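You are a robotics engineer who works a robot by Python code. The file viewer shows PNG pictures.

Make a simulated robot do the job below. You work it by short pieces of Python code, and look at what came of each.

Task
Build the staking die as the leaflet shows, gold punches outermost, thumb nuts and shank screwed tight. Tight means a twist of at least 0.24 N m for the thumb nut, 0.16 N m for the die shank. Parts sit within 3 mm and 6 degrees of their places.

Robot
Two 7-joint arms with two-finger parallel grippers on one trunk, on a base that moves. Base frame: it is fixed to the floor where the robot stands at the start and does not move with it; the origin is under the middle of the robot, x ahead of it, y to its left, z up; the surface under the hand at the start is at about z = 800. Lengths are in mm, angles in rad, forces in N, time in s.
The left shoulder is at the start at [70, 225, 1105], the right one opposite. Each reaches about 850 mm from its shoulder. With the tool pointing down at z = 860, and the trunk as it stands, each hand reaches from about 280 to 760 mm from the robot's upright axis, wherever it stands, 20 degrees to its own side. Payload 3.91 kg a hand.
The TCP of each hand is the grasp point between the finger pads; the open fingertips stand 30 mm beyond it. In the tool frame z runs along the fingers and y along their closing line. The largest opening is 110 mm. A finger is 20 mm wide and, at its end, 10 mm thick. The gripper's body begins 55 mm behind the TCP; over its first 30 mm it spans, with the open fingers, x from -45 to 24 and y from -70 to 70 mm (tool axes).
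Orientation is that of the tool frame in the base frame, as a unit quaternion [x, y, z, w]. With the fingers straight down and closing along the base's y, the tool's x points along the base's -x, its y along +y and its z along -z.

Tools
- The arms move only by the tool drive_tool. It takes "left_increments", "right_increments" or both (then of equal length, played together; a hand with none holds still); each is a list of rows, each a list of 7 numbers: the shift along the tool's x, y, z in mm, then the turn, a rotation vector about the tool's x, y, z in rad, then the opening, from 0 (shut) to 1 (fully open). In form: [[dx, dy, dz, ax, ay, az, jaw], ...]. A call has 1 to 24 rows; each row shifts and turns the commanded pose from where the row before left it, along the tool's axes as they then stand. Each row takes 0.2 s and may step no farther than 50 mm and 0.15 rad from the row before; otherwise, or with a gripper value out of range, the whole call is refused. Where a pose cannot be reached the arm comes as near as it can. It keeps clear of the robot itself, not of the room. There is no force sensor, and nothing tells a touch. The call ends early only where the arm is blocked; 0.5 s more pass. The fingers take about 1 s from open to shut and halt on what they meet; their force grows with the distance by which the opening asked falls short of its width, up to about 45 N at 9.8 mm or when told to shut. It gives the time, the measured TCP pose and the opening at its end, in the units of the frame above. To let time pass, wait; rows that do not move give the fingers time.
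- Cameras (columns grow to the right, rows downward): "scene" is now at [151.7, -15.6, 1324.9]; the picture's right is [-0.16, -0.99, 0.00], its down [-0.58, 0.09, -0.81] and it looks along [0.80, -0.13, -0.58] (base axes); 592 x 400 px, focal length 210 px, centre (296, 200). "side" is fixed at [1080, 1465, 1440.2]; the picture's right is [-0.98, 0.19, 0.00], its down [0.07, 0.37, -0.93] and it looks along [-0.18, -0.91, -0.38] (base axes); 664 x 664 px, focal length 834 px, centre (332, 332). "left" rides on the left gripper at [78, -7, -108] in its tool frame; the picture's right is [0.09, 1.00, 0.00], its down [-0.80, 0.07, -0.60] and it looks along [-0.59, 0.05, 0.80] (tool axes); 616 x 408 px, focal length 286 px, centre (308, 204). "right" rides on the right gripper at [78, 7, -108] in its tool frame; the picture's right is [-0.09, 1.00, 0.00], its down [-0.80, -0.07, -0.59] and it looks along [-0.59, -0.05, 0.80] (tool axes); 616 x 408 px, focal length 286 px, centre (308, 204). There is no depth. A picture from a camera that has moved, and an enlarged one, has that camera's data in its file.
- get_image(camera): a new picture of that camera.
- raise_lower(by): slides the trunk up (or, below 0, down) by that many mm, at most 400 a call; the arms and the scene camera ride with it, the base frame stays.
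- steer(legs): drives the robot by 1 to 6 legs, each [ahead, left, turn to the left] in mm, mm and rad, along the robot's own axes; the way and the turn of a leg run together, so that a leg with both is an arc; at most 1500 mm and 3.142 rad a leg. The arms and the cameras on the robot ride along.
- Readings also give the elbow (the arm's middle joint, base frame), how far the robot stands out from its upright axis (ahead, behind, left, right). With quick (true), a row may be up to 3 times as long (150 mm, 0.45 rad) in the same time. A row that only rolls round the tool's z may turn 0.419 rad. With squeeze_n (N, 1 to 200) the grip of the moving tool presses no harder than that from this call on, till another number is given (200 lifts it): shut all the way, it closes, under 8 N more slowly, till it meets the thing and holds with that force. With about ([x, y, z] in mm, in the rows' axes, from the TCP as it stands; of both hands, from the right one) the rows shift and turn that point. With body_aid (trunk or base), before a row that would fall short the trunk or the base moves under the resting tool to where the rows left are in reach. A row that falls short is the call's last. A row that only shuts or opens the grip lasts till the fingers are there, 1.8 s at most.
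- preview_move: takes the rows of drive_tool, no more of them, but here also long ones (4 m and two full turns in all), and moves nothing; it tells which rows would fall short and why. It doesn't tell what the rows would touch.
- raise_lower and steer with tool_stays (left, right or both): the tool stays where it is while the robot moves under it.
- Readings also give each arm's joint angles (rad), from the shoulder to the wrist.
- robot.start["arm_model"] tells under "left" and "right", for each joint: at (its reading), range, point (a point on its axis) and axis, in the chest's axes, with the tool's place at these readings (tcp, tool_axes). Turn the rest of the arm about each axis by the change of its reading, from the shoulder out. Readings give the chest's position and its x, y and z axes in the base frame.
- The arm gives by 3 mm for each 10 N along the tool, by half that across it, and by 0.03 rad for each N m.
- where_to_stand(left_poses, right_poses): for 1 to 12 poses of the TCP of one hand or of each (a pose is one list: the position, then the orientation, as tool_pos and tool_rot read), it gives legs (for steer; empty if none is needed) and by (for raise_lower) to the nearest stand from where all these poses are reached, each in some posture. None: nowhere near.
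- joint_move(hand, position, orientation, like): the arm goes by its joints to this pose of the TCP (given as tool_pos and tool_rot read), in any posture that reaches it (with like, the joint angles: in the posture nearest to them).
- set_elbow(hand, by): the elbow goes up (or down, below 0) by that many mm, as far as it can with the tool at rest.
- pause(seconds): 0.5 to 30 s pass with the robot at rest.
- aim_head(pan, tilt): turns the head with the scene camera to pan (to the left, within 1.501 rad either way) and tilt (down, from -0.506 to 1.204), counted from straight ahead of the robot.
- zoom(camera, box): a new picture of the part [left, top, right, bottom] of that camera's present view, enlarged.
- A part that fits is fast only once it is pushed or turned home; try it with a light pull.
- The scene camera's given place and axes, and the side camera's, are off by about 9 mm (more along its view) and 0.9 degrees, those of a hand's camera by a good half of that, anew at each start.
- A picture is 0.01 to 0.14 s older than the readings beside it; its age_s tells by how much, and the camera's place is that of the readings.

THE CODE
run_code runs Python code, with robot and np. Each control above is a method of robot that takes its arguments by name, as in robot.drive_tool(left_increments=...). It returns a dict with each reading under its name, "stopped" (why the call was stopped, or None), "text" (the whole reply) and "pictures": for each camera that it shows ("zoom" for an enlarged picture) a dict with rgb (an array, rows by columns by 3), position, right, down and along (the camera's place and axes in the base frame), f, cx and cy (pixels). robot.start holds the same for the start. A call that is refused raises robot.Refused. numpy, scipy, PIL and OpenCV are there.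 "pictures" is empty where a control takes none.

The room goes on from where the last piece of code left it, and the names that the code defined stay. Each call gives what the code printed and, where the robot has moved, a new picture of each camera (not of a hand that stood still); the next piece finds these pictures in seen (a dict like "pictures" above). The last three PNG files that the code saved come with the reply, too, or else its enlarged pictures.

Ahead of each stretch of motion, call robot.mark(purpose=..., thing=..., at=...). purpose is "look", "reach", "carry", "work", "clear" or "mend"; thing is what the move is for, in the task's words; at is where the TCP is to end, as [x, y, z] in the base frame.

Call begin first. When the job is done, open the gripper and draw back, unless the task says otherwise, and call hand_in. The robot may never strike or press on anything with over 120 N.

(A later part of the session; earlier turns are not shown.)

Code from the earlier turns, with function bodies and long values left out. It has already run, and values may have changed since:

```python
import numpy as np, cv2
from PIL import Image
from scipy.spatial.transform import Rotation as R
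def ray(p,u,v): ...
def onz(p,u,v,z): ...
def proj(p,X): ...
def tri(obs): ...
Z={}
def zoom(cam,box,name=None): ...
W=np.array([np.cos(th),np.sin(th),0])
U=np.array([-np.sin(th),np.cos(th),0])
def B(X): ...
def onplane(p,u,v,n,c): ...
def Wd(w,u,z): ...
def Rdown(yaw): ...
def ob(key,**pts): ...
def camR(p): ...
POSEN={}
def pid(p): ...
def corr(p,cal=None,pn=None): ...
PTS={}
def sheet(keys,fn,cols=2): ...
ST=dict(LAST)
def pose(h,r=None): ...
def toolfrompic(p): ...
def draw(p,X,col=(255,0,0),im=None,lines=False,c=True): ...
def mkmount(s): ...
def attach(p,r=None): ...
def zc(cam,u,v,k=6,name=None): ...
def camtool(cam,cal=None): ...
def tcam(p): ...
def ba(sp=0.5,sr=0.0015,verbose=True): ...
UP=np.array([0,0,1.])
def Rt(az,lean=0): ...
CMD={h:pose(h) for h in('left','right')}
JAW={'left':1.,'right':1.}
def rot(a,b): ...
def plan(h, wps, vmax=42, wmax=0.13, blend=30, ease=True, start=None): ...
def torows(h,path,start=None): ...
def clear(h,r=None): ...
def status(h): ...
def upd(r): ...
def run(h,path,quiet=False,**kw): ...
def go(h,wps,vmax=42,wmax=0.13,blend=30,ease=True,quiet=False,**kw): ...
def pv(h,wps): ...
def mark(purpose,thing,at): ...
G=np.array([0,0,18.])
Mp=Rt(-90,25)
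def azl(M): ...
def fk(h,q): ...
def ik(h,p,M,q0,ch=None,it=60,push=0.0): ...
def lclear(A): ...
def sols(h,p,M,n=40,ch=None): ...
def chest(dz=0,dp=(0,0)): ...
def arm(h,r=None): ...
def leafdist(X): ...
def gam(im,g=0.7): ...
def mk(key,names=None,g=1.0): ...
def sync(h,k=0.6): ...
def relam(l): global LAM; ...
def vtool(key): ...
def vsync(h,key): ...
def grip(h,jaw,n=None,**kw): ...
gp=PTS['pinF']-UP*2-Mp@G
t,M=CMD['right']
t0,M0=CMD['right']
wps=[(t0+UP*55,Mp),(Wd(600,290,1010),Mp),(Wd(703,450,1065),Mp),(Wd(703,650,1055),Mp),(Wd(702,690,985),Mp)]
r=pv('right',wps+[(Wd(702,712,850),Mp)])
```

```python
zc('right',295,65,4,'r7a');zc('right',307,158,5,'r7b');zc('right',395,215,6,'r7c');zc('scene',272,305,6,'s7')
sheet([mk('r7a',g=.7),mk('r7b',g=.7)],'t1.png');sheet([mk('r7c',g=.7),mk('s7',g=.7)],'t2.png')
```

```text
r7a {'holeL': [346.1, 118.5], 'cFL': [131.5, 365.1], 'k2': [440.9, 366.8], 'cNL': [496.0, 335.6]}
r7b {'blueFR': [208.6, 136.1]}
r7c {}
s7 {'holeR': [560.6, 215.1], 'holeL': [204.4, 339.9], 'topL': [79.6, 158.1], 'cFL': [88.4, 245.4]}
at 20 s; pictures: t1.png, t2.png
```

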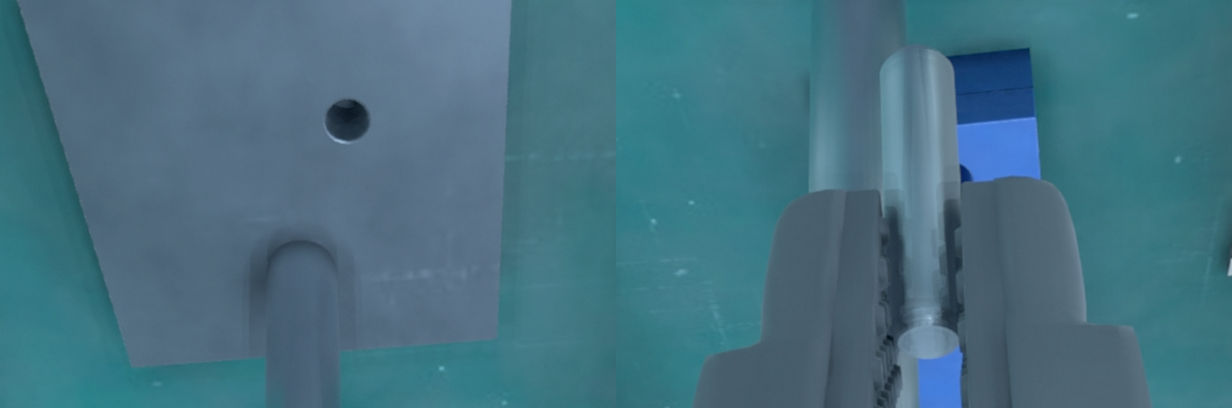

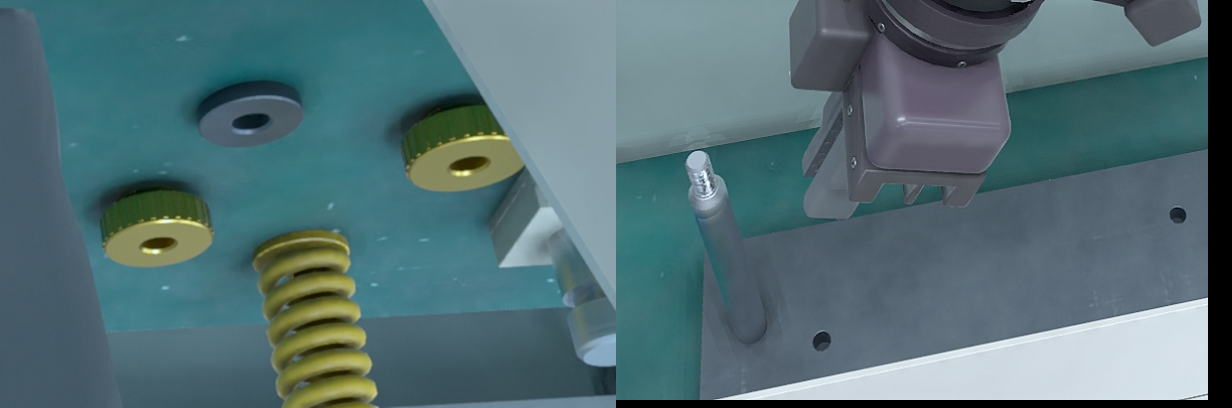

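```python
ob('r7a',holeL=(347.5,121),cFL=(133,366.5),cNL=(497,338.5),k2=(442,369,2))
ob('r7c',wash2=(251,122),nut1=(470,164),nut2=(158,245))
ob('s7',holeR=(562,215),holeL=(206,341),topL=(81,160))
ba(verbose=('pinF','pinN','holeL','holeR','topL','topR'))
for i,v in POSEN.items():
    if i[0]=='right': print('   ',B(v[:3]),B(v[3:])*1000)
def circ(c,ax,r,n=40):
    ax=np.array(ax,float)/np.linalg.norm(ax);a=np.cross(ax,[1,0.1,0.2]);a/=np.linalg.norm(a);b=np.cross(ax,a)
    return [np.array(c)+r*(a*np.cos(t)+b*np.sin(t)) for t in np.linspace(0,2*np.pi,n,endpoint=False)]
t,M=vtool('r6a');ptop=M.T@(PTS['pinF']-t);pax=M.T@(-UP);print(ptop,pax)
p=Z['r7b'];q=tcam(p);im=gam(p['rgb']).copy()
im=draw(q,circ(ptop,pax,2.5),im=im,lines=True,c=False)
for L,col in ((36,(255,0,0)),):
    im=draw(q,circ(ptop+pax*(L-1.5),pax,4),col,im=im,lines=True,c=False);im=draw(q,circ(ptop+pax*L,pax,2.5),col,im=im,lines=True,c=False)
Image.fromarray(cv2.resize(im[:,180:440],None,fx=2,fy=2,interpolation=cv2.INTER_CUBIC)).save('t1.png')
```

```text
cost 27.9 n 135
left [-1.4, 1.3, 9.34] [3.8, 1.8, -0.4] sd [0.43, 0.41, 0.54] [2.2, 2.1, 1.7]
right [-0.7, -1.81, 9.39] [4.3, 6.4, -5.9] sd [0.33, 0.31, 0.48] [1.7, 1.6, 1.4]
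scene [-0.63, 2.88, 12.66] [-2.7, 8.6, 17.9] sd [2.36, 2.2, 1.93] [3.5, 3.3, 2.7]
side [-3.01, -0.61, -5.9] [6.8, 9.0, 9.9] sd [3.81, 5.82, 2.56] [3.6, 2.3, 2.6]
holeR [727.37, 532.11, 821.21] [0.56, 0.58, 1.14]
topR [714.52, 498.07, 976.1] [0.45, 0.47, 0.81]
holeL [702.15, 720.17, 821.32] [0.51, 0.56, 0.82]
topL [715.53, 754.12, 976.33] [0.45, 0.47, 0.71]
pinF [490.27, 189.01, 839.33] [0.48, 0.47, 0.56]
pinN [442.52, 189.23, 839.3] [0.44, 0.53, 0.59]
    [0.42 0.61 0.26] [ 1.31 -0.27 -0.75]
    [ 0.14 -0.06  0.06] [-0.14 -0.61 -0.27]
    [-0.39 -0.3   0.12] [0.05 0.11 0.2 ]
    [-0.03  0.17  0.03] [0.12 0.9  0.89]
    [-0.18  0.08  0.04] [ 0.03  0.09 -0.03]
    [ 0.16 -0.29 -0.5 ] [-0.08 -0.07  0.03]
    [ 0.05 -0.13 -0.05] [-0.22 -0.16  0.03]
[-0.63 -0.01 17.66] [0.42 0.   0.91]
at 20 s; pictures: t1.png
```

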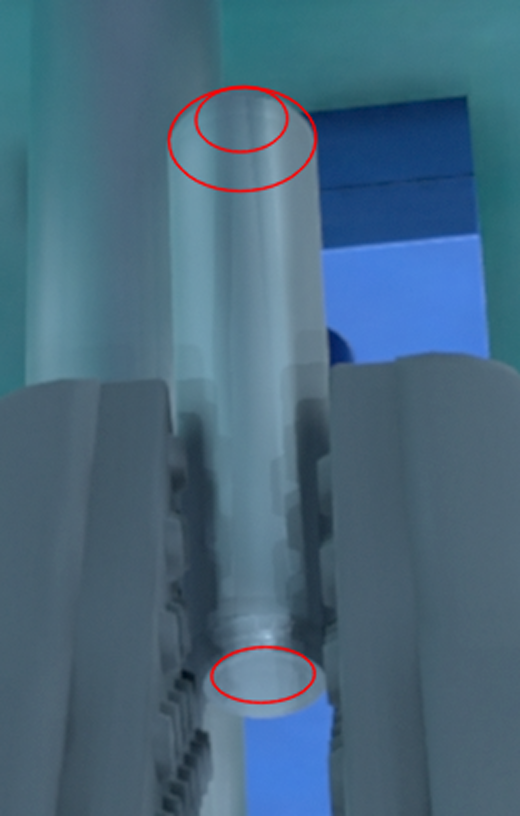

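```python
ptop=ptop-pax*0.4;pbot=ptop+pax*36
vsync('right','r7a')
tg=PTS['holeL']-Mp@pbot
go('right',[(tg+UP*60-U*5,Mp),(tg+UP*8,Mp)],vmax=30,blend=15)
def look(h,X,k,name):
    # zoom round a world point
    t,M=pose(h);ps,Mc=camtool(h);d=Mc.T@(M.T@(X-t)-ps)
    return zc(h,308+286.5*d[0]/d[2],204+286.5*d[1]/d[2],k,name)
p=look('right',PTS['holeL']+UP*8,6,'r8a');zc('right',300,130,2.5,'r8b')
im=gam(p['rgb']).copy();q=tcam(p)
im=draw(q,circ(pbot-pax*1.5,pax,4),im=im,lines=True,c=False);im=draw(p,circ(PTS['holeL'],UP,4.5),(0,255,0),im=im,lines=True)
sheet([im,mk('r8b',g=.7)],'t1.png');mk('r8a');
```

```text
vsync [ 1.09 -0.74  0.28] [-0.26 -1.71 -0.74]
right t 21.8 pos [700.9, 712.8, 882.5] azl [-90.05, 25.08, -0.08] err [-1.3, 0.6, 1.8] [1.3, -1.3, -0.8] w 6.6 q [1.335, 0.365, -1.792, 1.536, -0.857, -0.024, 1.1] elb [588.0, 353.0, 1213.0] leaf [219, 118, 114, 114, 128] stop None
r8b {'holeL': [317.6, 168.3], 'cFL': [140.2, 327.2], 'k2': [394.3, 305.4], 'cNL': [442.8, 307.4]}
r8a {'holeL': [313.1, 142.0]}
at 22 s; pictures: scene, right, side, t1.png
```

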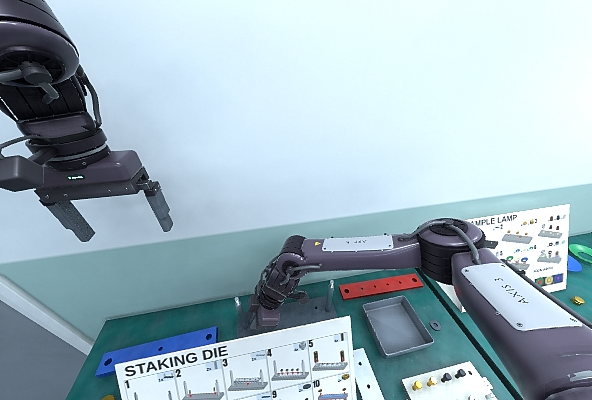

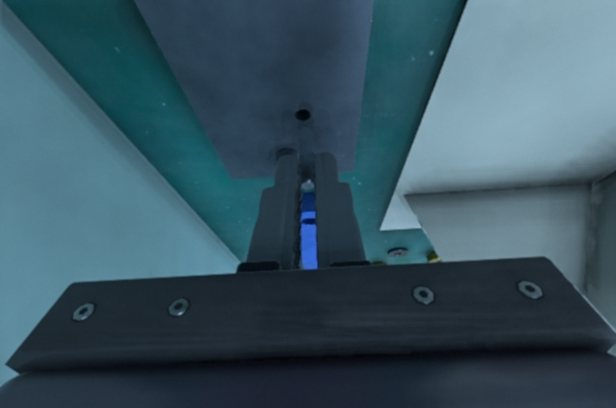

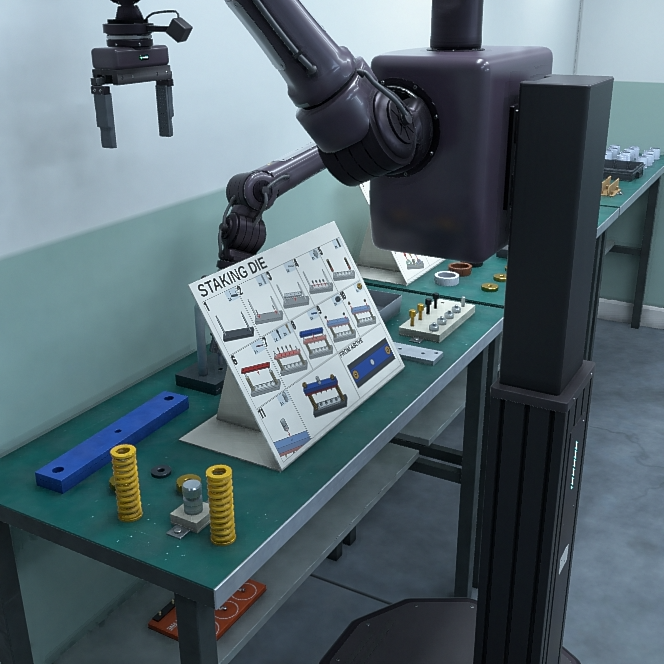

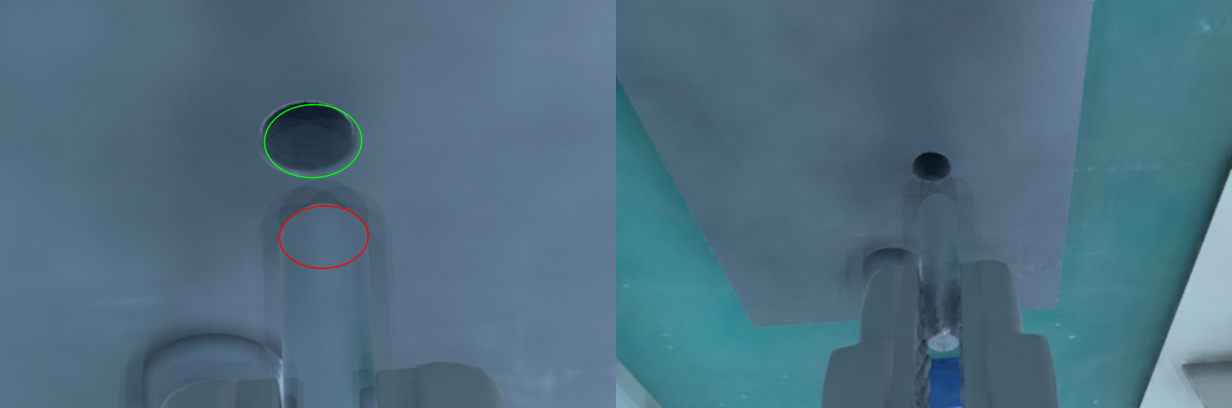

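```python
ob('r8a',holeL=(309,138.5,1.5));ob('r8b',cFL=(138,326),cNL=(441,306))
ba(verbose=('holeL',))
vsync('right','r8a')
tg=PTS['holeL']-Mp@pbot
go('right',[(tg+UP*4,Mp),(tg-UP*5,Mp)],vmax=5,blend=2)
look('right',PTS['holeL']+UP*8,5,'r9a');sheet([mk('r9a',g=.7)],'t1.png',1)
```

```text
cost 28.4 n 138
left [-1.35, 1.25, 9.34] [3.4, 1.5, -0.2] sd [0.42, 0.4, 0.54] [2.1, 2.1, 1.7]
right [-0.64, -1.81, 9.41] [4.3, 6.1, -5.9] sd [0.31, 0.3, 0.47] [1.6, 1.5, 1.4]
scene [-0.76, 2.94, 12.74] [-2.6, 8.9, 17.8] sd [2.35, 2.19, 1.92] [3.4, 3.3, 2.7]
side [-3.48, -0.15, -5.97] [7.1, 9.2, 9.9] sd [3.7, 5.74, 2.54] [3.5, 2.2, 2.5]
holeL [702.31, 720.08, 821.18] [0.45, 0.49, 0.68]
vsync [-0.91  1.19  1.36] [ 1.29 -2.14 -0.5 ]
right t 22.8 pos [702.6, 712.8, 868.6] azl [-90.05, 25.08, -0.08] err [0.3, 0.7, 1.1] [1.3, -1.3, -0.8] w 6.6 q [1.328, 0.354, -1.827, 1.508, -0.819, -0.016, 1.086] elb [586.0, 354.0, 1211.0] leaf [215, 111, 115, 117, 136] stop None
r9a {'holeL': [311.1, 151.3], 'k2': [463.9, 400.0]}
at 23 s; pictures: scene, right, side, t1.png
```

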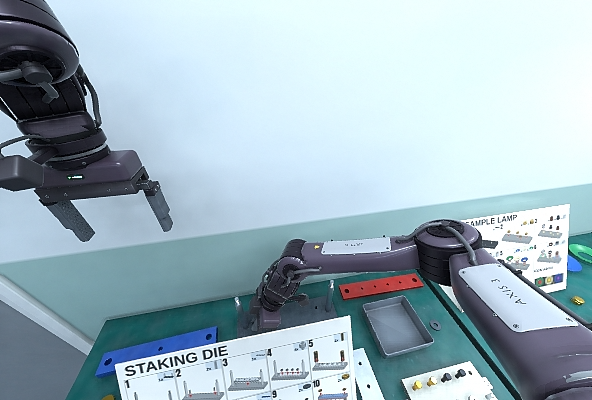

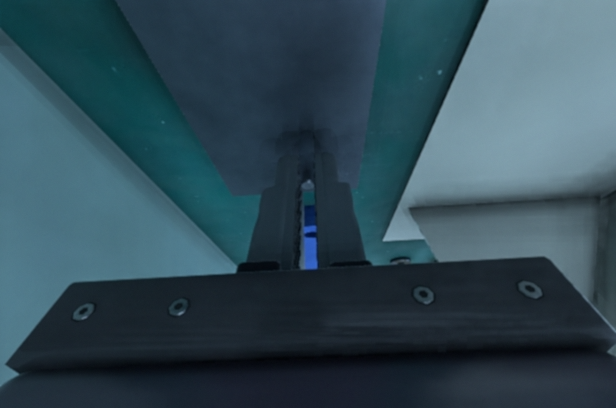

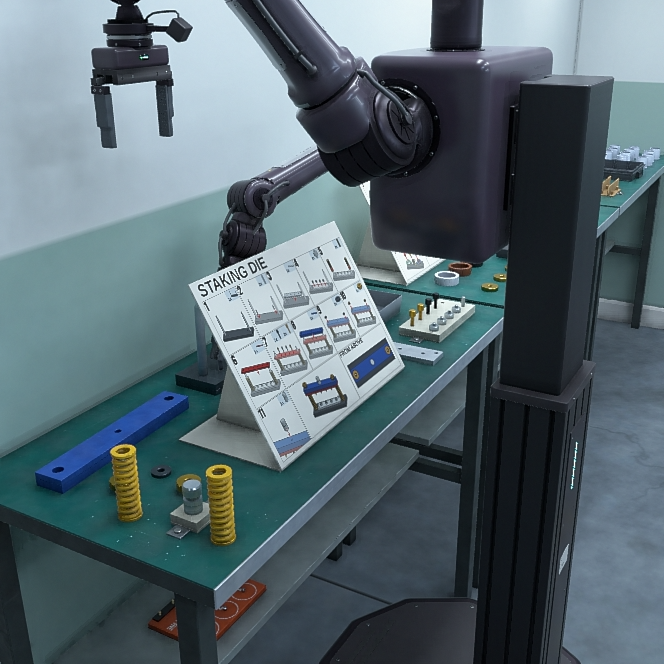

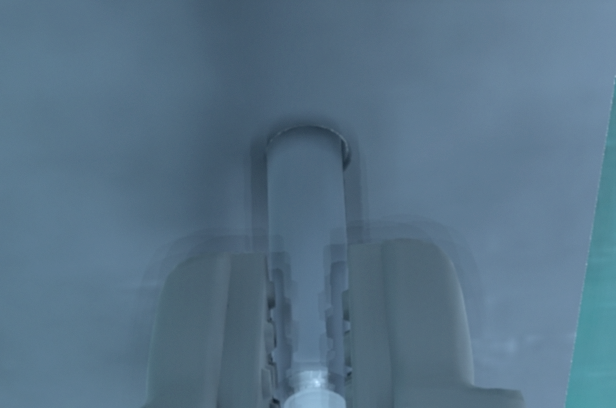

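```python
mark('work','dowel pin',tg-UP*17)
go('right',[(tg-UP*18.5,Mp)],vmax=6)
print('depth',(tg-pose('right')[0])[2])
look('right',PTS['holeL']+UP*10,5,'r10a');sheet([mk('r10a',g=.7)],'t1.png',1)
print(proj(tcam(Z['r10a']),ptop))
```

```text
right t 24.1 pos [703.8, 712.1, 860.9] azl [-90.01, 25.27, 0.08] err [1.4, 0.0, 6.9] [4.7, 1.4, -0.2] w 6.6 q [1.311, 0.344, -1.833, 1.473, -0.806, -0.003, 1.065] elb [586.0, 359.0, 1208.0] leaf [210, 106, 117, 121, 142] stop None
depth 11.618800435918274
r10a {'holeL': [303.1, 131.7], 'k2': [452.2, 358.7], 'cNL': [557.5, 382.2]}
[299.09 326.53]
at 24 s; pictures: scene, right, side, t1.png
```

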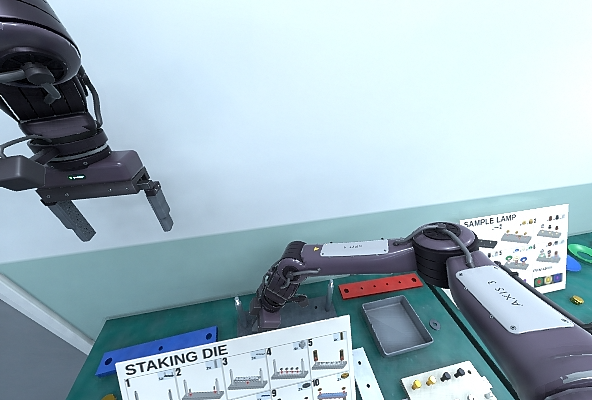

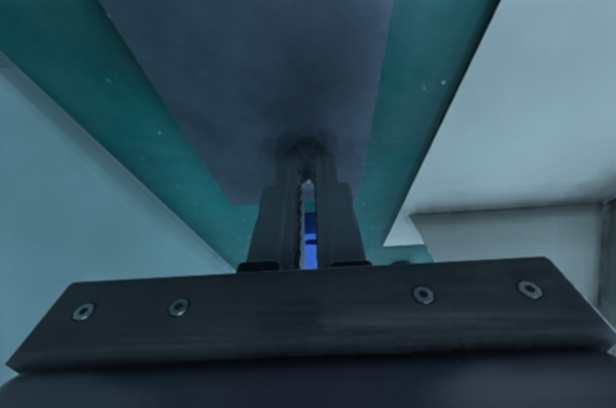

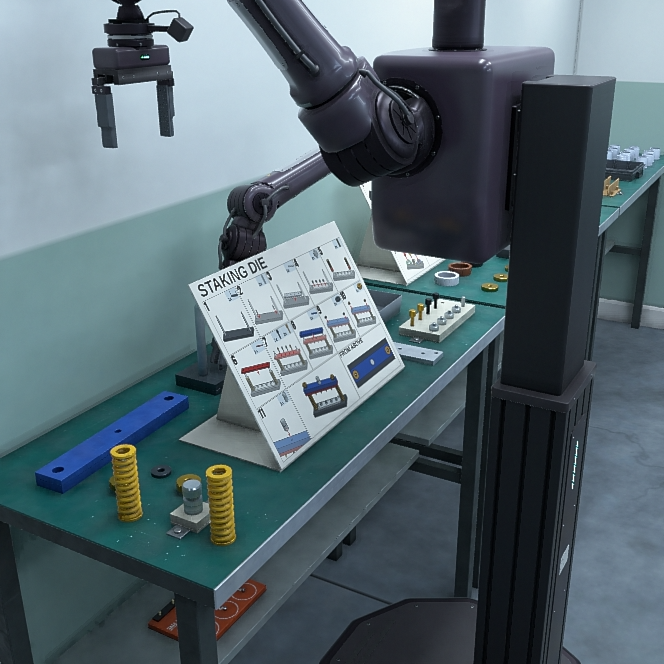

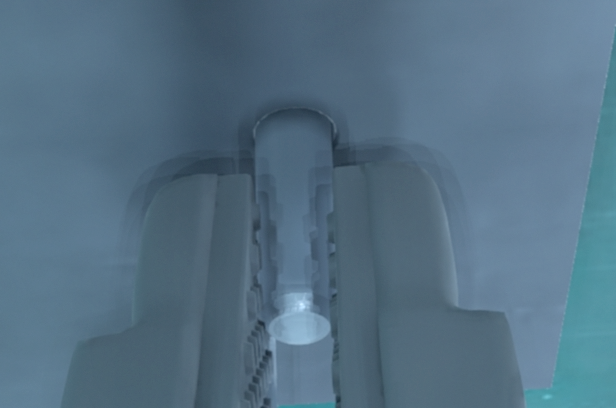

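```python
Mq=Rt(90,25);gp2=PTS['pinN']-UP*3-Mq@G
t0=tg-UP*12.5
back=[(t0+UP*50-U*4,Mp),(Wd(703,680,1000),Mp),(Wd(703,630,1060),Mp),(Wd(690,450,1070),Rt(-70,22)),(Wd(600,320,1040),Rt(0,15)),(Wd(470,215,960),Rt(75,23)),(gp2+UP*45,Mq)]
r=pv('right',back+[(gp2,Mq),(gp2+UP*55,Mq),(Wd(600,300,1020),Mq),(Wd(720,440,1065),Mq),(Wd(727,560,1060),Mq),(Wd(727,540,855),Mq)])
def sim(h,wps,q=None,ch=None,start=None,every=3):
    q=np.array(ST[h+'_joint angles']) if q is None else q
    for i,(p,M,j) in enumerate(plan(h,wps,ease=False,start=start)):
        q,e,A=ik(h,p,M,q,ch,it=25,push=0.15)
        if i%every==0: print(B(p).round(),azl(M)[:2],q,round(e,3),B(A[1]).round(),lclear(A))
    print('end',q,round(e,3),B(A[1]).round(),lclear(A))
    return q
sim('right',back+[(gp2,Mq),(gp2+UP*55,Mq),(Wd(600,300,1020),Mq),(Wd(720,440,1065),Mq),(Wd(727,560,1060),Mq),(Wd(727,540,855),Mq)]);
```

```text
right hand would fall short: row 6, 7, 8, 9, 10 (row 6: joint 3, 5 at its end (1 is at the shoulder); short by 161.0 mm and 1.152 rad; another posture of the arm reaches the last pose; with body_aid the robot looks for a place from which the rows are in reach)
[702. 708. 895.] [-90.0, 25.0] [ 1.37  0.37 -1.8   1.54 -0.86  0.01  1.11] 0.0 [ 585.  352. 1225.] [227, 127, 119, 119, 129]
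[ 703.  669. 1011.] [-90.0, 25.0] [ 1.64  0.54 -1.77  1.77 -0.98  0.17  1.25] 0.0 [ 572.  306. 1301.] [298, 213, 168, 138, 120]
[ 699.  569. 1063.] [-83.24, 23.99] [ 1.88  0.79 -1.9   1.88 -1.04  0.41  1.04] 0.0 [ 520.  245. 1349.] [345, 263, 213, 171, 116]
[ 688.  453. 1069.] [-69.21, 21.93] [ 2.06  0.95 -2.11  1.82 -1.18  0.58  0.52] 0.0 [ 473.  210. 1366.] [358, 301, 256, 208, 122]
[ 661.  408. 1060.] [-47.3, 19.8] [ 2.15  0.97 -2.25  1.83 -1.29  0.6   0.03] 0.0 [ 463.  206. 1376.] [360, 303, 262, 215, 133]
[ 633.  367. 1051.] [-25.38, 17.48] [ 2.21  1.   -2.34  1.87 -1.38  0.54 -0.41] 0.0 [ 451.  200. 1380.] [360, 299, 261, 220, 157]
[ 604.  327. 1041.] [-3.46, 15.31] [ 2.27  1.08 -2.42  1.94 -1.47  0.41 -0.82] 0.001 [ 429.  187. 1375.] [360, 295, 259, 226, 191]
[ 568.  294. 1020.] [18.43, 16.86] [ 2.36  1.13 -2.57  2.05 -1.47  0.26 -1.18] 0.033 [ 411.  178. 1373.] [360, 278, 245, 222, 213]
[530. 264. 997.] [40.35, 19.33] [ 2.37  1.29 -2.57  2.15 -1.47  0.01 -1.54] 0.221 [ 379.  160. 1342.] [360, 271, 233, 217, 217]
[492. 233. 974.] [62.26, 21.75] [ 1.93  1.58 -2.16  2.25 -1.47 -0.31 -1.94] 0.372 [ 319.  147. 1281.] [360, 269, 229, 222, 222]
[453. 204. 922.] [84.12, 24.22] [ 0.99  1.76 -1.57  2.28 -1.31 -0.63 -2.49] 0.0 [ 271.  149. 1307.] [360, 280, 263, 263, 274]
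[446. 199. 896.] [90.0, 25.0] [ 0.76  1.77 -1.51  2.26 -1.09 -0.72 -2.67] 0.0 [ 276.  149. 1316.] [360, 286, 265, 265, 276]
[525. 251. 966.] [90.0, 25.0] [ 1.21  1.48 -1.49  2.28 -1.47 -0.5  -2.25] 0.336 [ 347.  150. 1271.] [360, 234, 192, 188, 189]
[ 612.  315. 1024.] [90.0, 25.0] [ 2.24  0.89 -2.46  2.16 -1.46 -0.05 -2.05] 0.0 [ 468.  219. 1397.] [360, 221, 180, 167, 166]
[ 691.  406. 1054.] [90.0, 25.0] [ 2.22  0.44 -2.41  1.89 -1.34  0.26 -1.96] 0.0 [ 534.  328. 1443.] [354, 240, 195, 163, 143]
[ 725.  518. 1062.] [90.0, 25.0] [ 2.19  0.07 -2.36  1.64 -1.29  0.49 -1.86] 0.0 [ 560.  437. 1449.] [343, 248, 220, 184, 142]
[727. 552. 979.] [90.0, 25.0] [ 1.95 -0.04 -2.36  1.49 -1.27  0.38 -1.8 ] 0.0 [ 590.  468. 1384.] [303, 187, 167, 148, 144]
[727. 540. 855.] [90.0, 25.0] [ 1.56 -0.01 -2.31  1.23 -1.28  0.09 -1.9 ] 0.0 [ 606.  461. 1271.] [213, 131, 139, 149, 169]
end [ 1.56 -0.01 -2.31  1.23 -1.28  0.09 -1.9 ] 0.0 [ 606.  461. 1271.] [213, 131, 139, 149, 169]
at 24 s; pictures: scene, side
```

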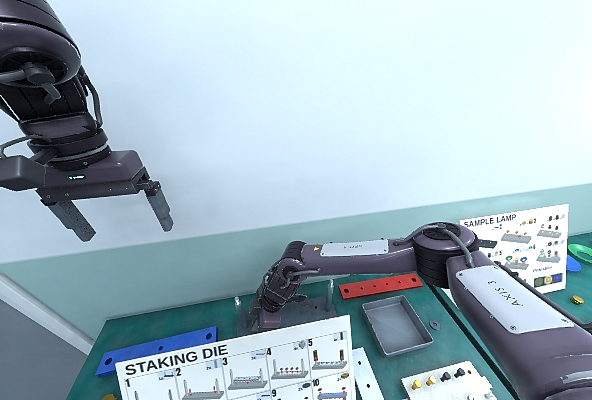

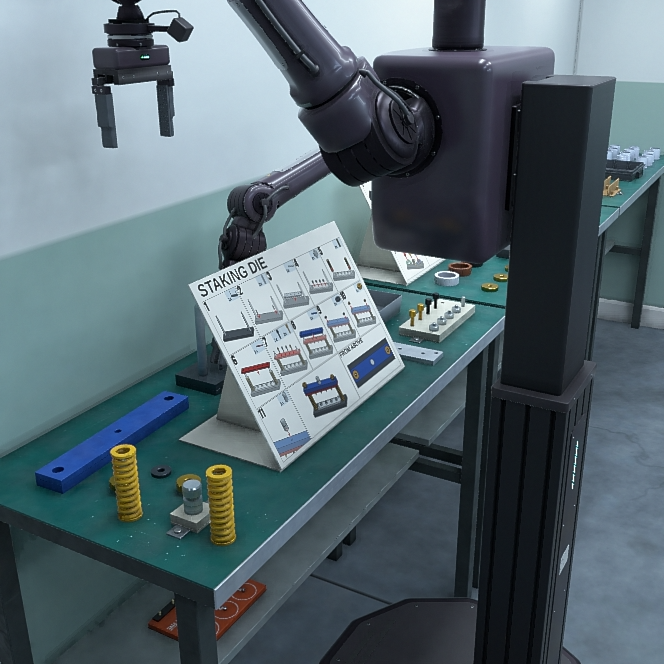

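```python
gp2=PTS['pinN']-UP*3-Mp@G
back=[(t0+UP*50-U*4,Mp),(Wd(703,680,1000),Mp),(Wd(703,630,1060),Mp),(Wd(690,440,1060),Mp),(Wd(560,250,985),Mp),(gp2+UP*75+W*10,Mp),(gp2+UP*40,Mp)]
fw=[(gp2,Mp),(gp2+UP*55,Mp),(Wd(570,260,1000),Rt(-70,20)),(Wd(665,390,1060),Rt(0,5)),(Wd(715,510,1065),Rt(70,15)),(Wd(727,555,1030),Rt(90,22)),(Wd(727,545,960),Mq),(Wd(727,540,855),Mq)]
r=pv('right',back+fw)
sim('right',back+fw);
```

```text
right hand would fall short: row 12, 13, 14, 15 (row 12: joint 2, 5 at its end (1 is at the shoulder); short by 50.0 mm and 0.471 rad; another posture of the arm reaches the last pose; with body_aid the robot looks for a place from which the rows are in reach)
[702. 708. 895.] [-90.0, 25.0] [ 1.37  0.37 -1.8   1.54 -0.86  0.01  1.11] 0.0 [ 585.  352. 1225.] [227, 127, 119, 119, 129]
[ 703.  669. 1012.] [-90.0, 25.0] [ 1.64  0.54 -1.77  1.77 -0.98  0.17  1.25] 0.0 [ 572.  306. 1301.] [299, 214, 168, 138, 120]
[ 699.  568. 1060.] [-90.0, 25.0] [ 1.85  0.83 -1.88  1.91 -1.02  0.35  1.15] 0.0 [ 513.  235. 1341.] [345, 257, 204, 164, 116]
[ 687.  445. 1058.] [-90.0, 25.0] [ 1.95  1.13 -1.99  1.92 -1.13  0.43  0.83] 0.0 [ 439.  181. 1332.] [359, 295, 246, 200, 126]
[ 625.  345. 1022.] [-90.0, 25.0] [ 1.89  1.48 -1.98  1.96 -1.28  0.38  0.5 ] 0.0 [ 348.  149. 1294.] [360, 329, 285, 244, 180]
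[555. 250. 983.] [-90.0, 25.0] [ 1.54  1.74 -1.74  1.88 -1.33  0.38  0.13] 0.0 [ 272.  148. 1284.] [360, 387, 358, 326, 266]
[463. 189. 930.] [-90.0, 25.0] [ 1.06  1.92 -1.62  1.83 -1.06  0.47 -0.11] 0.0 [ 228.  159. 1326.] [360, 435, 424, 396, 328]
[444. 183. 889.] [-90.0, 25.0] [ 0.88  1.88 -1.64  1.78 -0.86  0.48 -0.11] 0.0 [ 246.  156. 1332.] [360, 437, 429, 401, 334]
[520. 230. 964.] [-77.78, 21.94] [ 0.74  1.8  -1.14  1.9  -1.18  0.42 -0.08] 0.0 [ 275.  151. 1329.] [360, 385, 366, 340, 286]
[ 583.  278. 1008.] [-60.24, 18.07] [ 0.95  1.51 -0.99  1.87 -1.47  0.27 -0.19] 0.156 [ 338.  148. 1274.] [360, 355, 315, 281, 239]
[ 613.  318. 1027.] [-38.52, 13.31] [ 2.01  1.31 -2.08  1.92 -1.47  0.31 -0.35] 0.043 [ 390.  160. 1317.] [360, 319, 278, 243, 202]
[ 642.  359. 1046.] [-16.77, 8.42] [ 2.19  1.07 -2.27  1.94 -1.38  0.35 -0.52] 0.0 [ 437.  189. 1367.] [360, 297, 253, 215, 168]
[ 668.  398. 1060.] [4.93, 5.63] [ 2.22  0.86 -2.29  1.92 -1.32  0.38 -0.73] 0.0 [ 476.  227. 1402.] [360, 286, 239, 198, 145]
[ 684.  436. 1062.] [26.86, 8.77] [ 2.21  0.64 -2.31  1.85 -1.28  0.46 -1.  ] 0.0 [ 513.  277. 1425.] [357, 276, 230, 187, 128]
[ 700.  474. 1063.] [48.82, 12.08] [ 2.2   0.43 -2.32  1.77 -1.25  0.51 -1.29] 0.0 [ 538.  332. 1440.] [353, 273, 231, 187, 124]
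[ 715.  512. 1062.] [70.69, 15.24] [ 2.18  0.24 -2.33  1.68 -1.23  0.54 -1.59] 0.0 [ 554.  386. 1445.] [347, 268, 233, 191, 132]
[ 727.  551. 1017.] [90.0, 22.4] [ 2.06  0.01 -2.34  1.57 -1.24  0.44 -1.8 ] 0.0 [ 578.  454. 1416.] [325, 218, 192, 163, 144]
[727. 542. 897.] [90.0, 25.0] [ 1.7  -0.01 -2.33  1.34 -1.28  0.18 -1.85] 0.0 [ 606.  460. 1311.] [249, 148, 142, 144, 152]
end [ 1.56 -0.01 -2.31  1.23 -1.28  0.09 -1.9 ] 0.0 [ 606.  461. 1271.] [213, 131, 139, 149, 169]
at 24 s; pictures: scene, side
```

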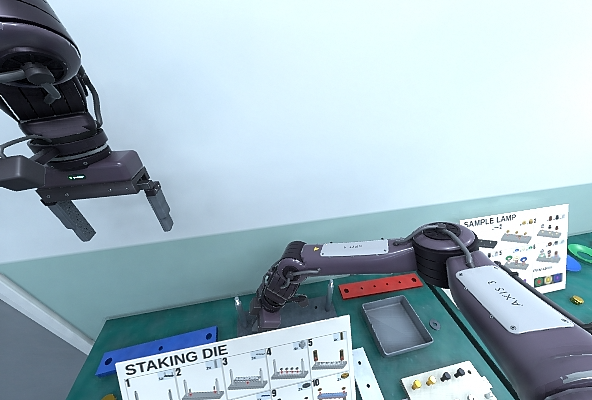

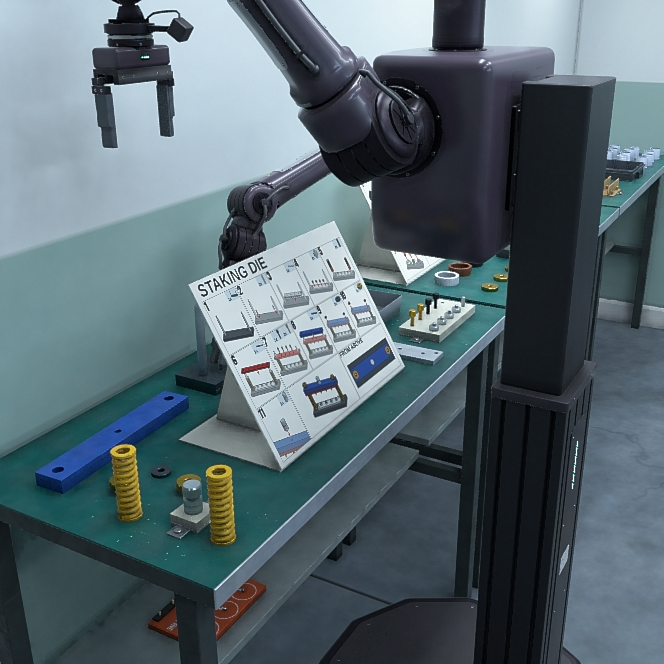

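```python
mark('clear','dowel pin',t0+UP*150)
c,Mc=CMD['right']
path=[(c+UP*5,Mc,0.0),(c+UP*5,Mc,0.25)]
run('right',path,quiet=True)
status('right')
go('right',[(c+UP*60-U*4,Mp,0.28)],vmax=30)
look('right',PTS['holeL']+UP*12,5,'r11a')
def lift(by):
    z0=ST['chest position'][2];r=upd(robot.raise_lower(by=by))
    for h in CMD: CMD[h]=(CMD[h][0]+UP*by,CMD[h][1])
    status('right');status('left');print(ST['chest position'],ST['trunk travel left (down, up)'])
lift(100)
zc('right',300,60,4,'r12a')
sheet([mk('r11a',g=.7),mk('r12a',g=.7)],'t1.png')
```

```text
right t 25.1 pos [701.9, 711.5, 859.2] azl [-89.9, 24.73, 0.3] err [-0.5, -0.6, 0.2] [-4.7, 5.2, 1.7] w 27.6 q [1.311, 0.344, -1.833, 1.48, -0.815, -0.009, 1.07] elb [586.0, 359.0, 1208.0] leaf [209, 105, 117, 121, 142] stop None
right t 26.1 pos [704.0, 705.8, 913.7] azl [-90.0, 24.92, 0.12] err [1.6, -2.2, -0.3] [-1.4, 2.0, -0.0] w 30.6 q [1.391, 0.403, -1.761, 1.595, -0.911, 0.007, 1.136] elb [589.0, 342.0, 1234.0] leaf [236, 140, 119, 117, 120] stop None
right t 27.9 pos [704.6, 707.4, 1012.3] azl [-90.0, 24.92, 0.12] err [2.2, -0.7, -1.7] [-1.4, 2.0, -0.0] w 30.6 q [1.41, 0.401, -1.785, 1.599, -0.895, 0.021, 1.147] elb [585.0, 343.0, 1334.0] leaf [318, 223, 170, 139, 121] stop None
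left t 27.9 pos [703.1, 879.9, 1379.2] azl [179.11, -0.15, 0.07] err [0.2, 0.3, -1.3] [0.0, 0.0, 0.0] w 110.0 q [2.71, 0.527, -2.327, 1.71, -1.468, 0.899, 2.419] elb [440.0, 1034.0, 1621.0] leaf [414, 552, 518, 465, 335] stop None
[630.7, 343.0, 1383.7] [-880.0, 60.0]
r11a {'holeL': [303.4, 130.9]}
r12a {'cFL': [101.7, 251.8], 'k2': [414.1, 267.2], 'cNL': [469.2, 220.5]}
at 28 s; pictures: scene, right, left, side, t1.png
```

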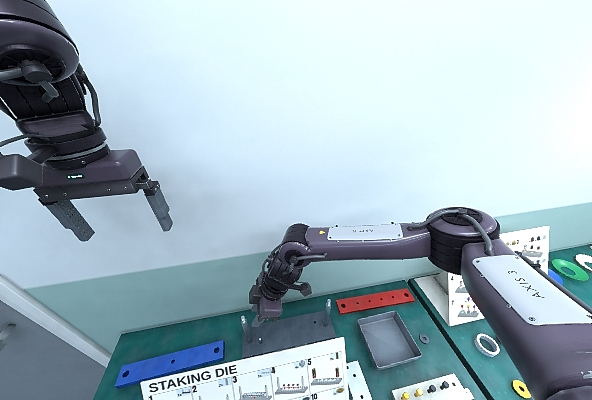

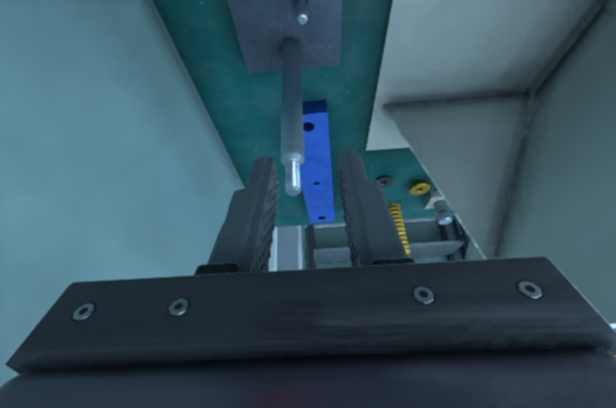

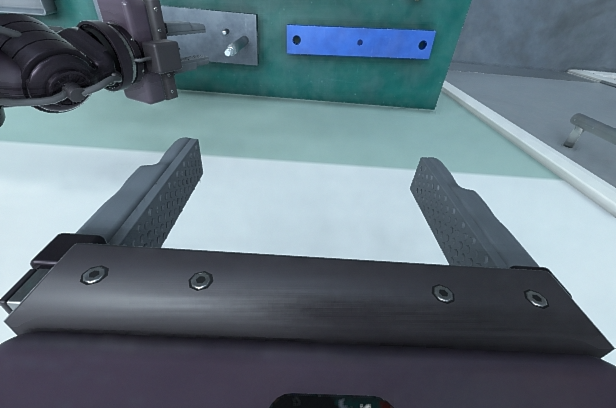

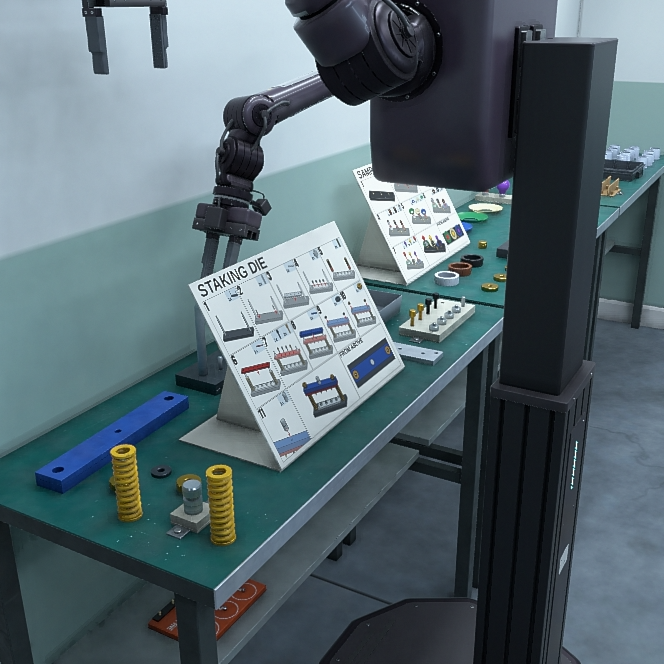

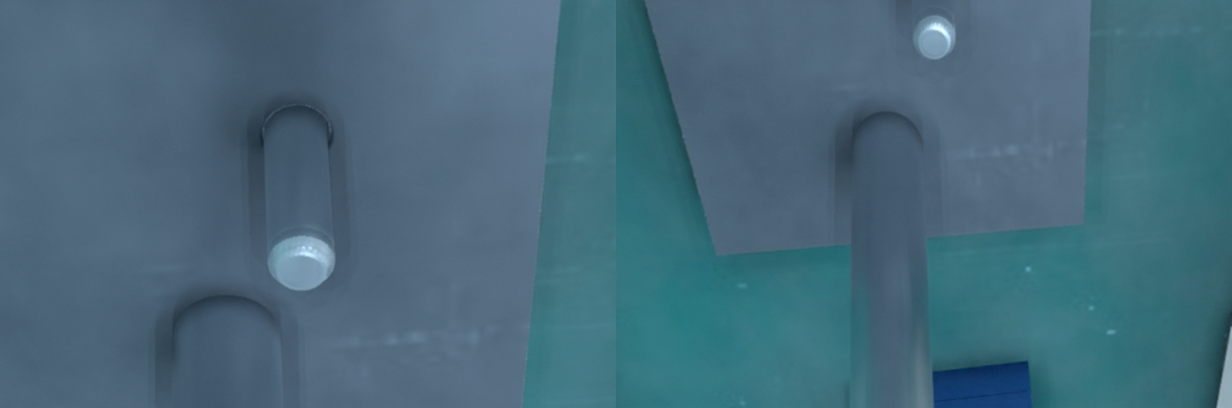

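```python
ob('r11a',holeL=(297.5,132,2),dowL=(301.5,271,1.5))
ob('r12a',dowL=(319,42),cFL=(101,255),cNL=(468,224),k2=(412,269,2))
zc('right',310,170,4,'r12b');zc('right',415,200,5,'r12c')
sheet([mk('r12b',g=.7),mk('r12c',g=.7)],'t1.png')
back=[(Wd(703,640,1055),Mp),(Wd(690,440,1055),Mp),(Wd(560,250,985),Mp),(gp2+UP*75+W*10,Mp),(gp2+UP*40,Mp)]
fw=[(gp2,Mp),(gp2+UP*55,Mp),(Wd(570,260,1000),Rt(-70,20)),(Wd(665,390,1060),Rt(0,5)),(Wd(715,510,1065),Rt(70,15)),(Wd(727,555,1030),Rt(90,22)),(Wd(727,545,960),Mq),(Wd(727,540,855),Mq)]
r=pv('right',back+fw)
```

```text
r12b {'topL': [240.9, 293.0]}
r12c {}
every row is in reach
at 28 s; pictures: scene, side, t1.png
```

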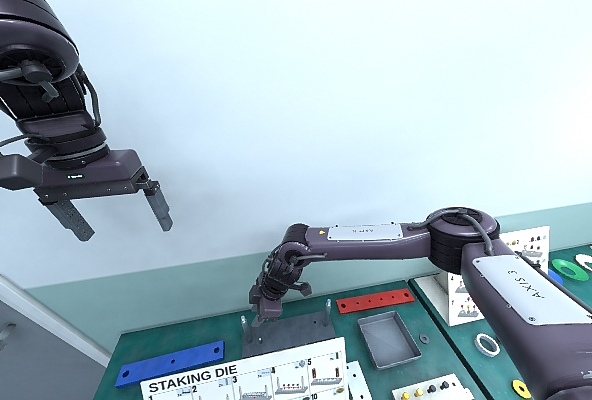

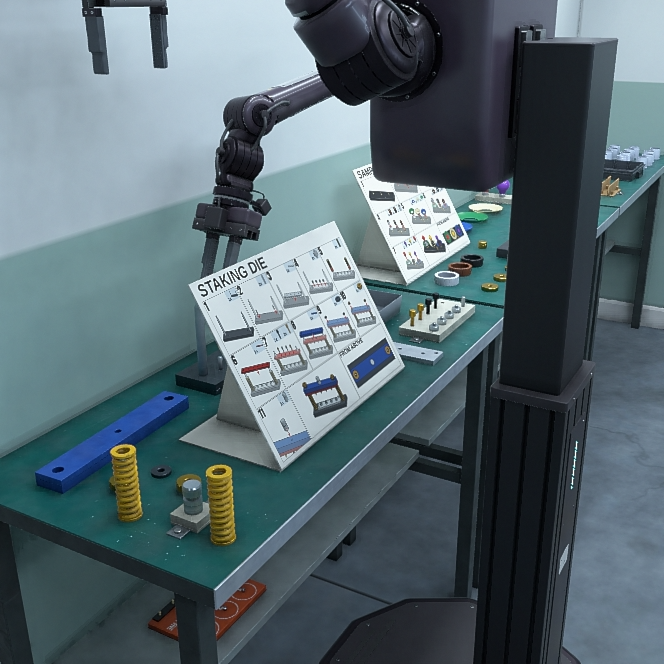

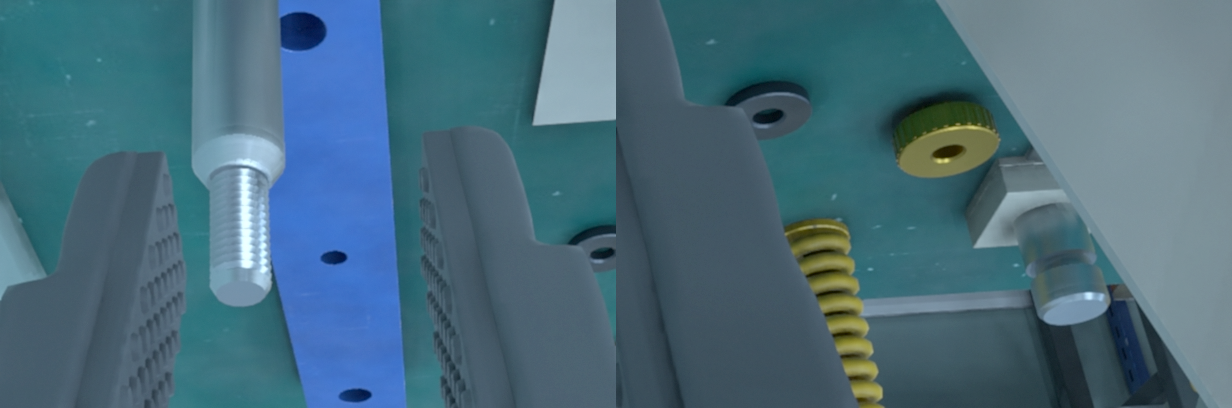

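```python
ob('r12b',topL=(240,294,1.5),blueR=(301,31.5,1.5),blueM=(334,258),blueL=(355.5,395.5))
ob('r12c',wash2=(153,116),nut1=(332,154),shank=(457,310))
sync('right',0.5)
mark('reach','dowel pin',gp2)
p1=plan('right',back,blend=35)
p2=plan('right',[(gp2,Mp)],vmax=18,start=p1[-1][:2])
print(len(p1),len(p2))
run('right',p1+p2)
look('right',PTS['pinN'],4,'r13a');sheet([mk('r13a')],'t1.png',1)
```

```text
18 4
right t 33.4 pos [440.9, 181.3, 853.8] azl [-89.99, 25.07, 0.17] err [-1.6, -0.3, 1.2] [1.2, 3.0, 0.2] w 30.6 q [1.059, 1.529, -2.204, 1.47, -0.435, 0.508, -0.023] elb [322.0, 149.0, 1362.0] leaf [427, 435, 430, 401, 334] stop None
r13a {'pinN': [314.0, 210.5], 'an4': [333.5, 311.9]}
at 33 s; pictures: scene, right, side, t1.png
```

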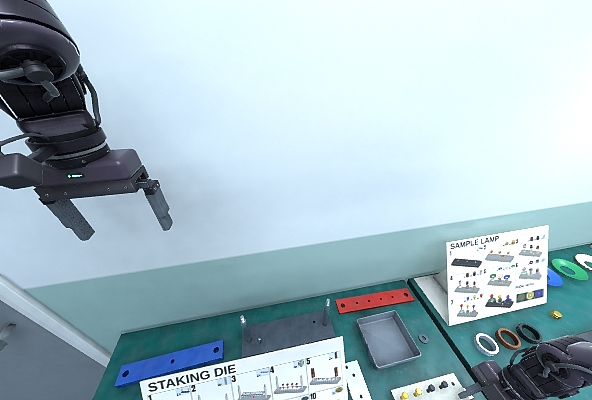

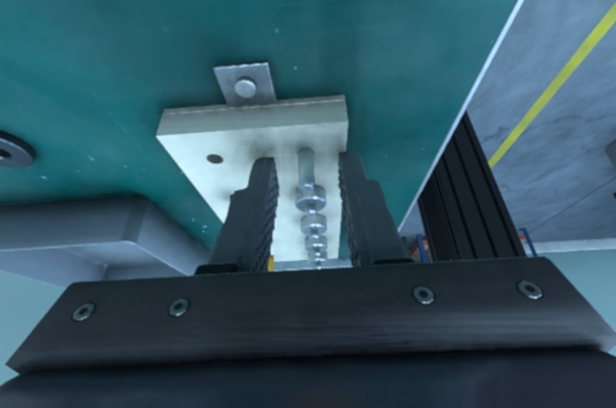

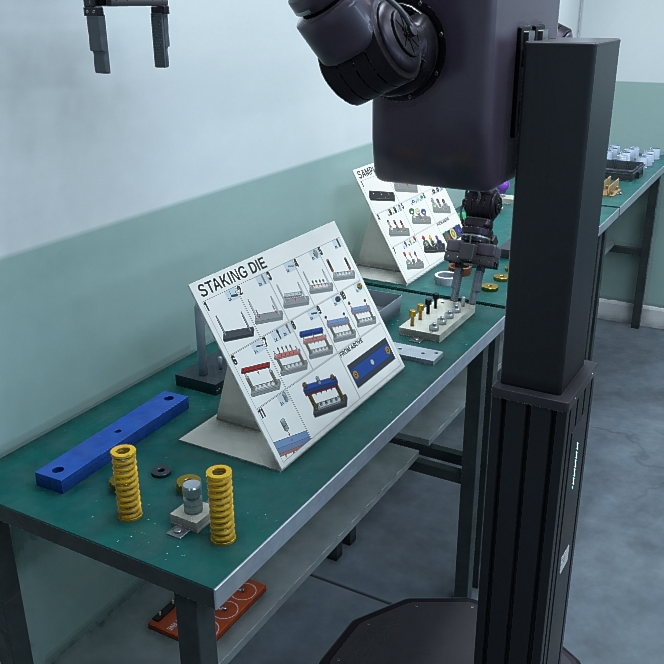

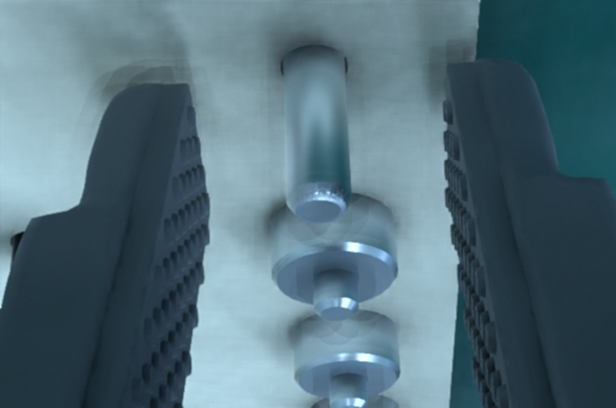

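```python
ob('r13a',pinN=(319.5,208.5,1.5))
c,Mc=CMD['right']
run('right',[(c+W*1.0,Mc,0.0)],squeeze_n=30)
zc('right',260,150,2.8,'r14a');zc('right',307,158,5,'r14b');sheet([mk('r14a',g=.8),mk('r14b',g=.7)],'t1.png')
```

```text
right t 35.0 pos [443.4, 180.3, 853.6] azl [-90.03, 24.87, 0.02] err [-0.1, -1.3, 1.0] [-2.2, 0.3, -0.4] w 6.5 q [1.058, 1.525, -2.201, 1.468, -0.436, 0.504, -0.021] elb [322.0, 146.0, 1358.0] leaf [427, 434, 429, 401, 335] stop None
r14a {'pinF': [174.4, 332.7], 'pinN': [446.6, 314.5], 'rackFR': [25.7, 168.3], 'rackNR': [563.1, 127.4], 'an4': [458.1, 385.1]}
r14b {'pinN': [321.1, 360.7], 'rackNR': [528.1, 28.0]}
at 35 s; pictures: scene, right, side, t1.png
```

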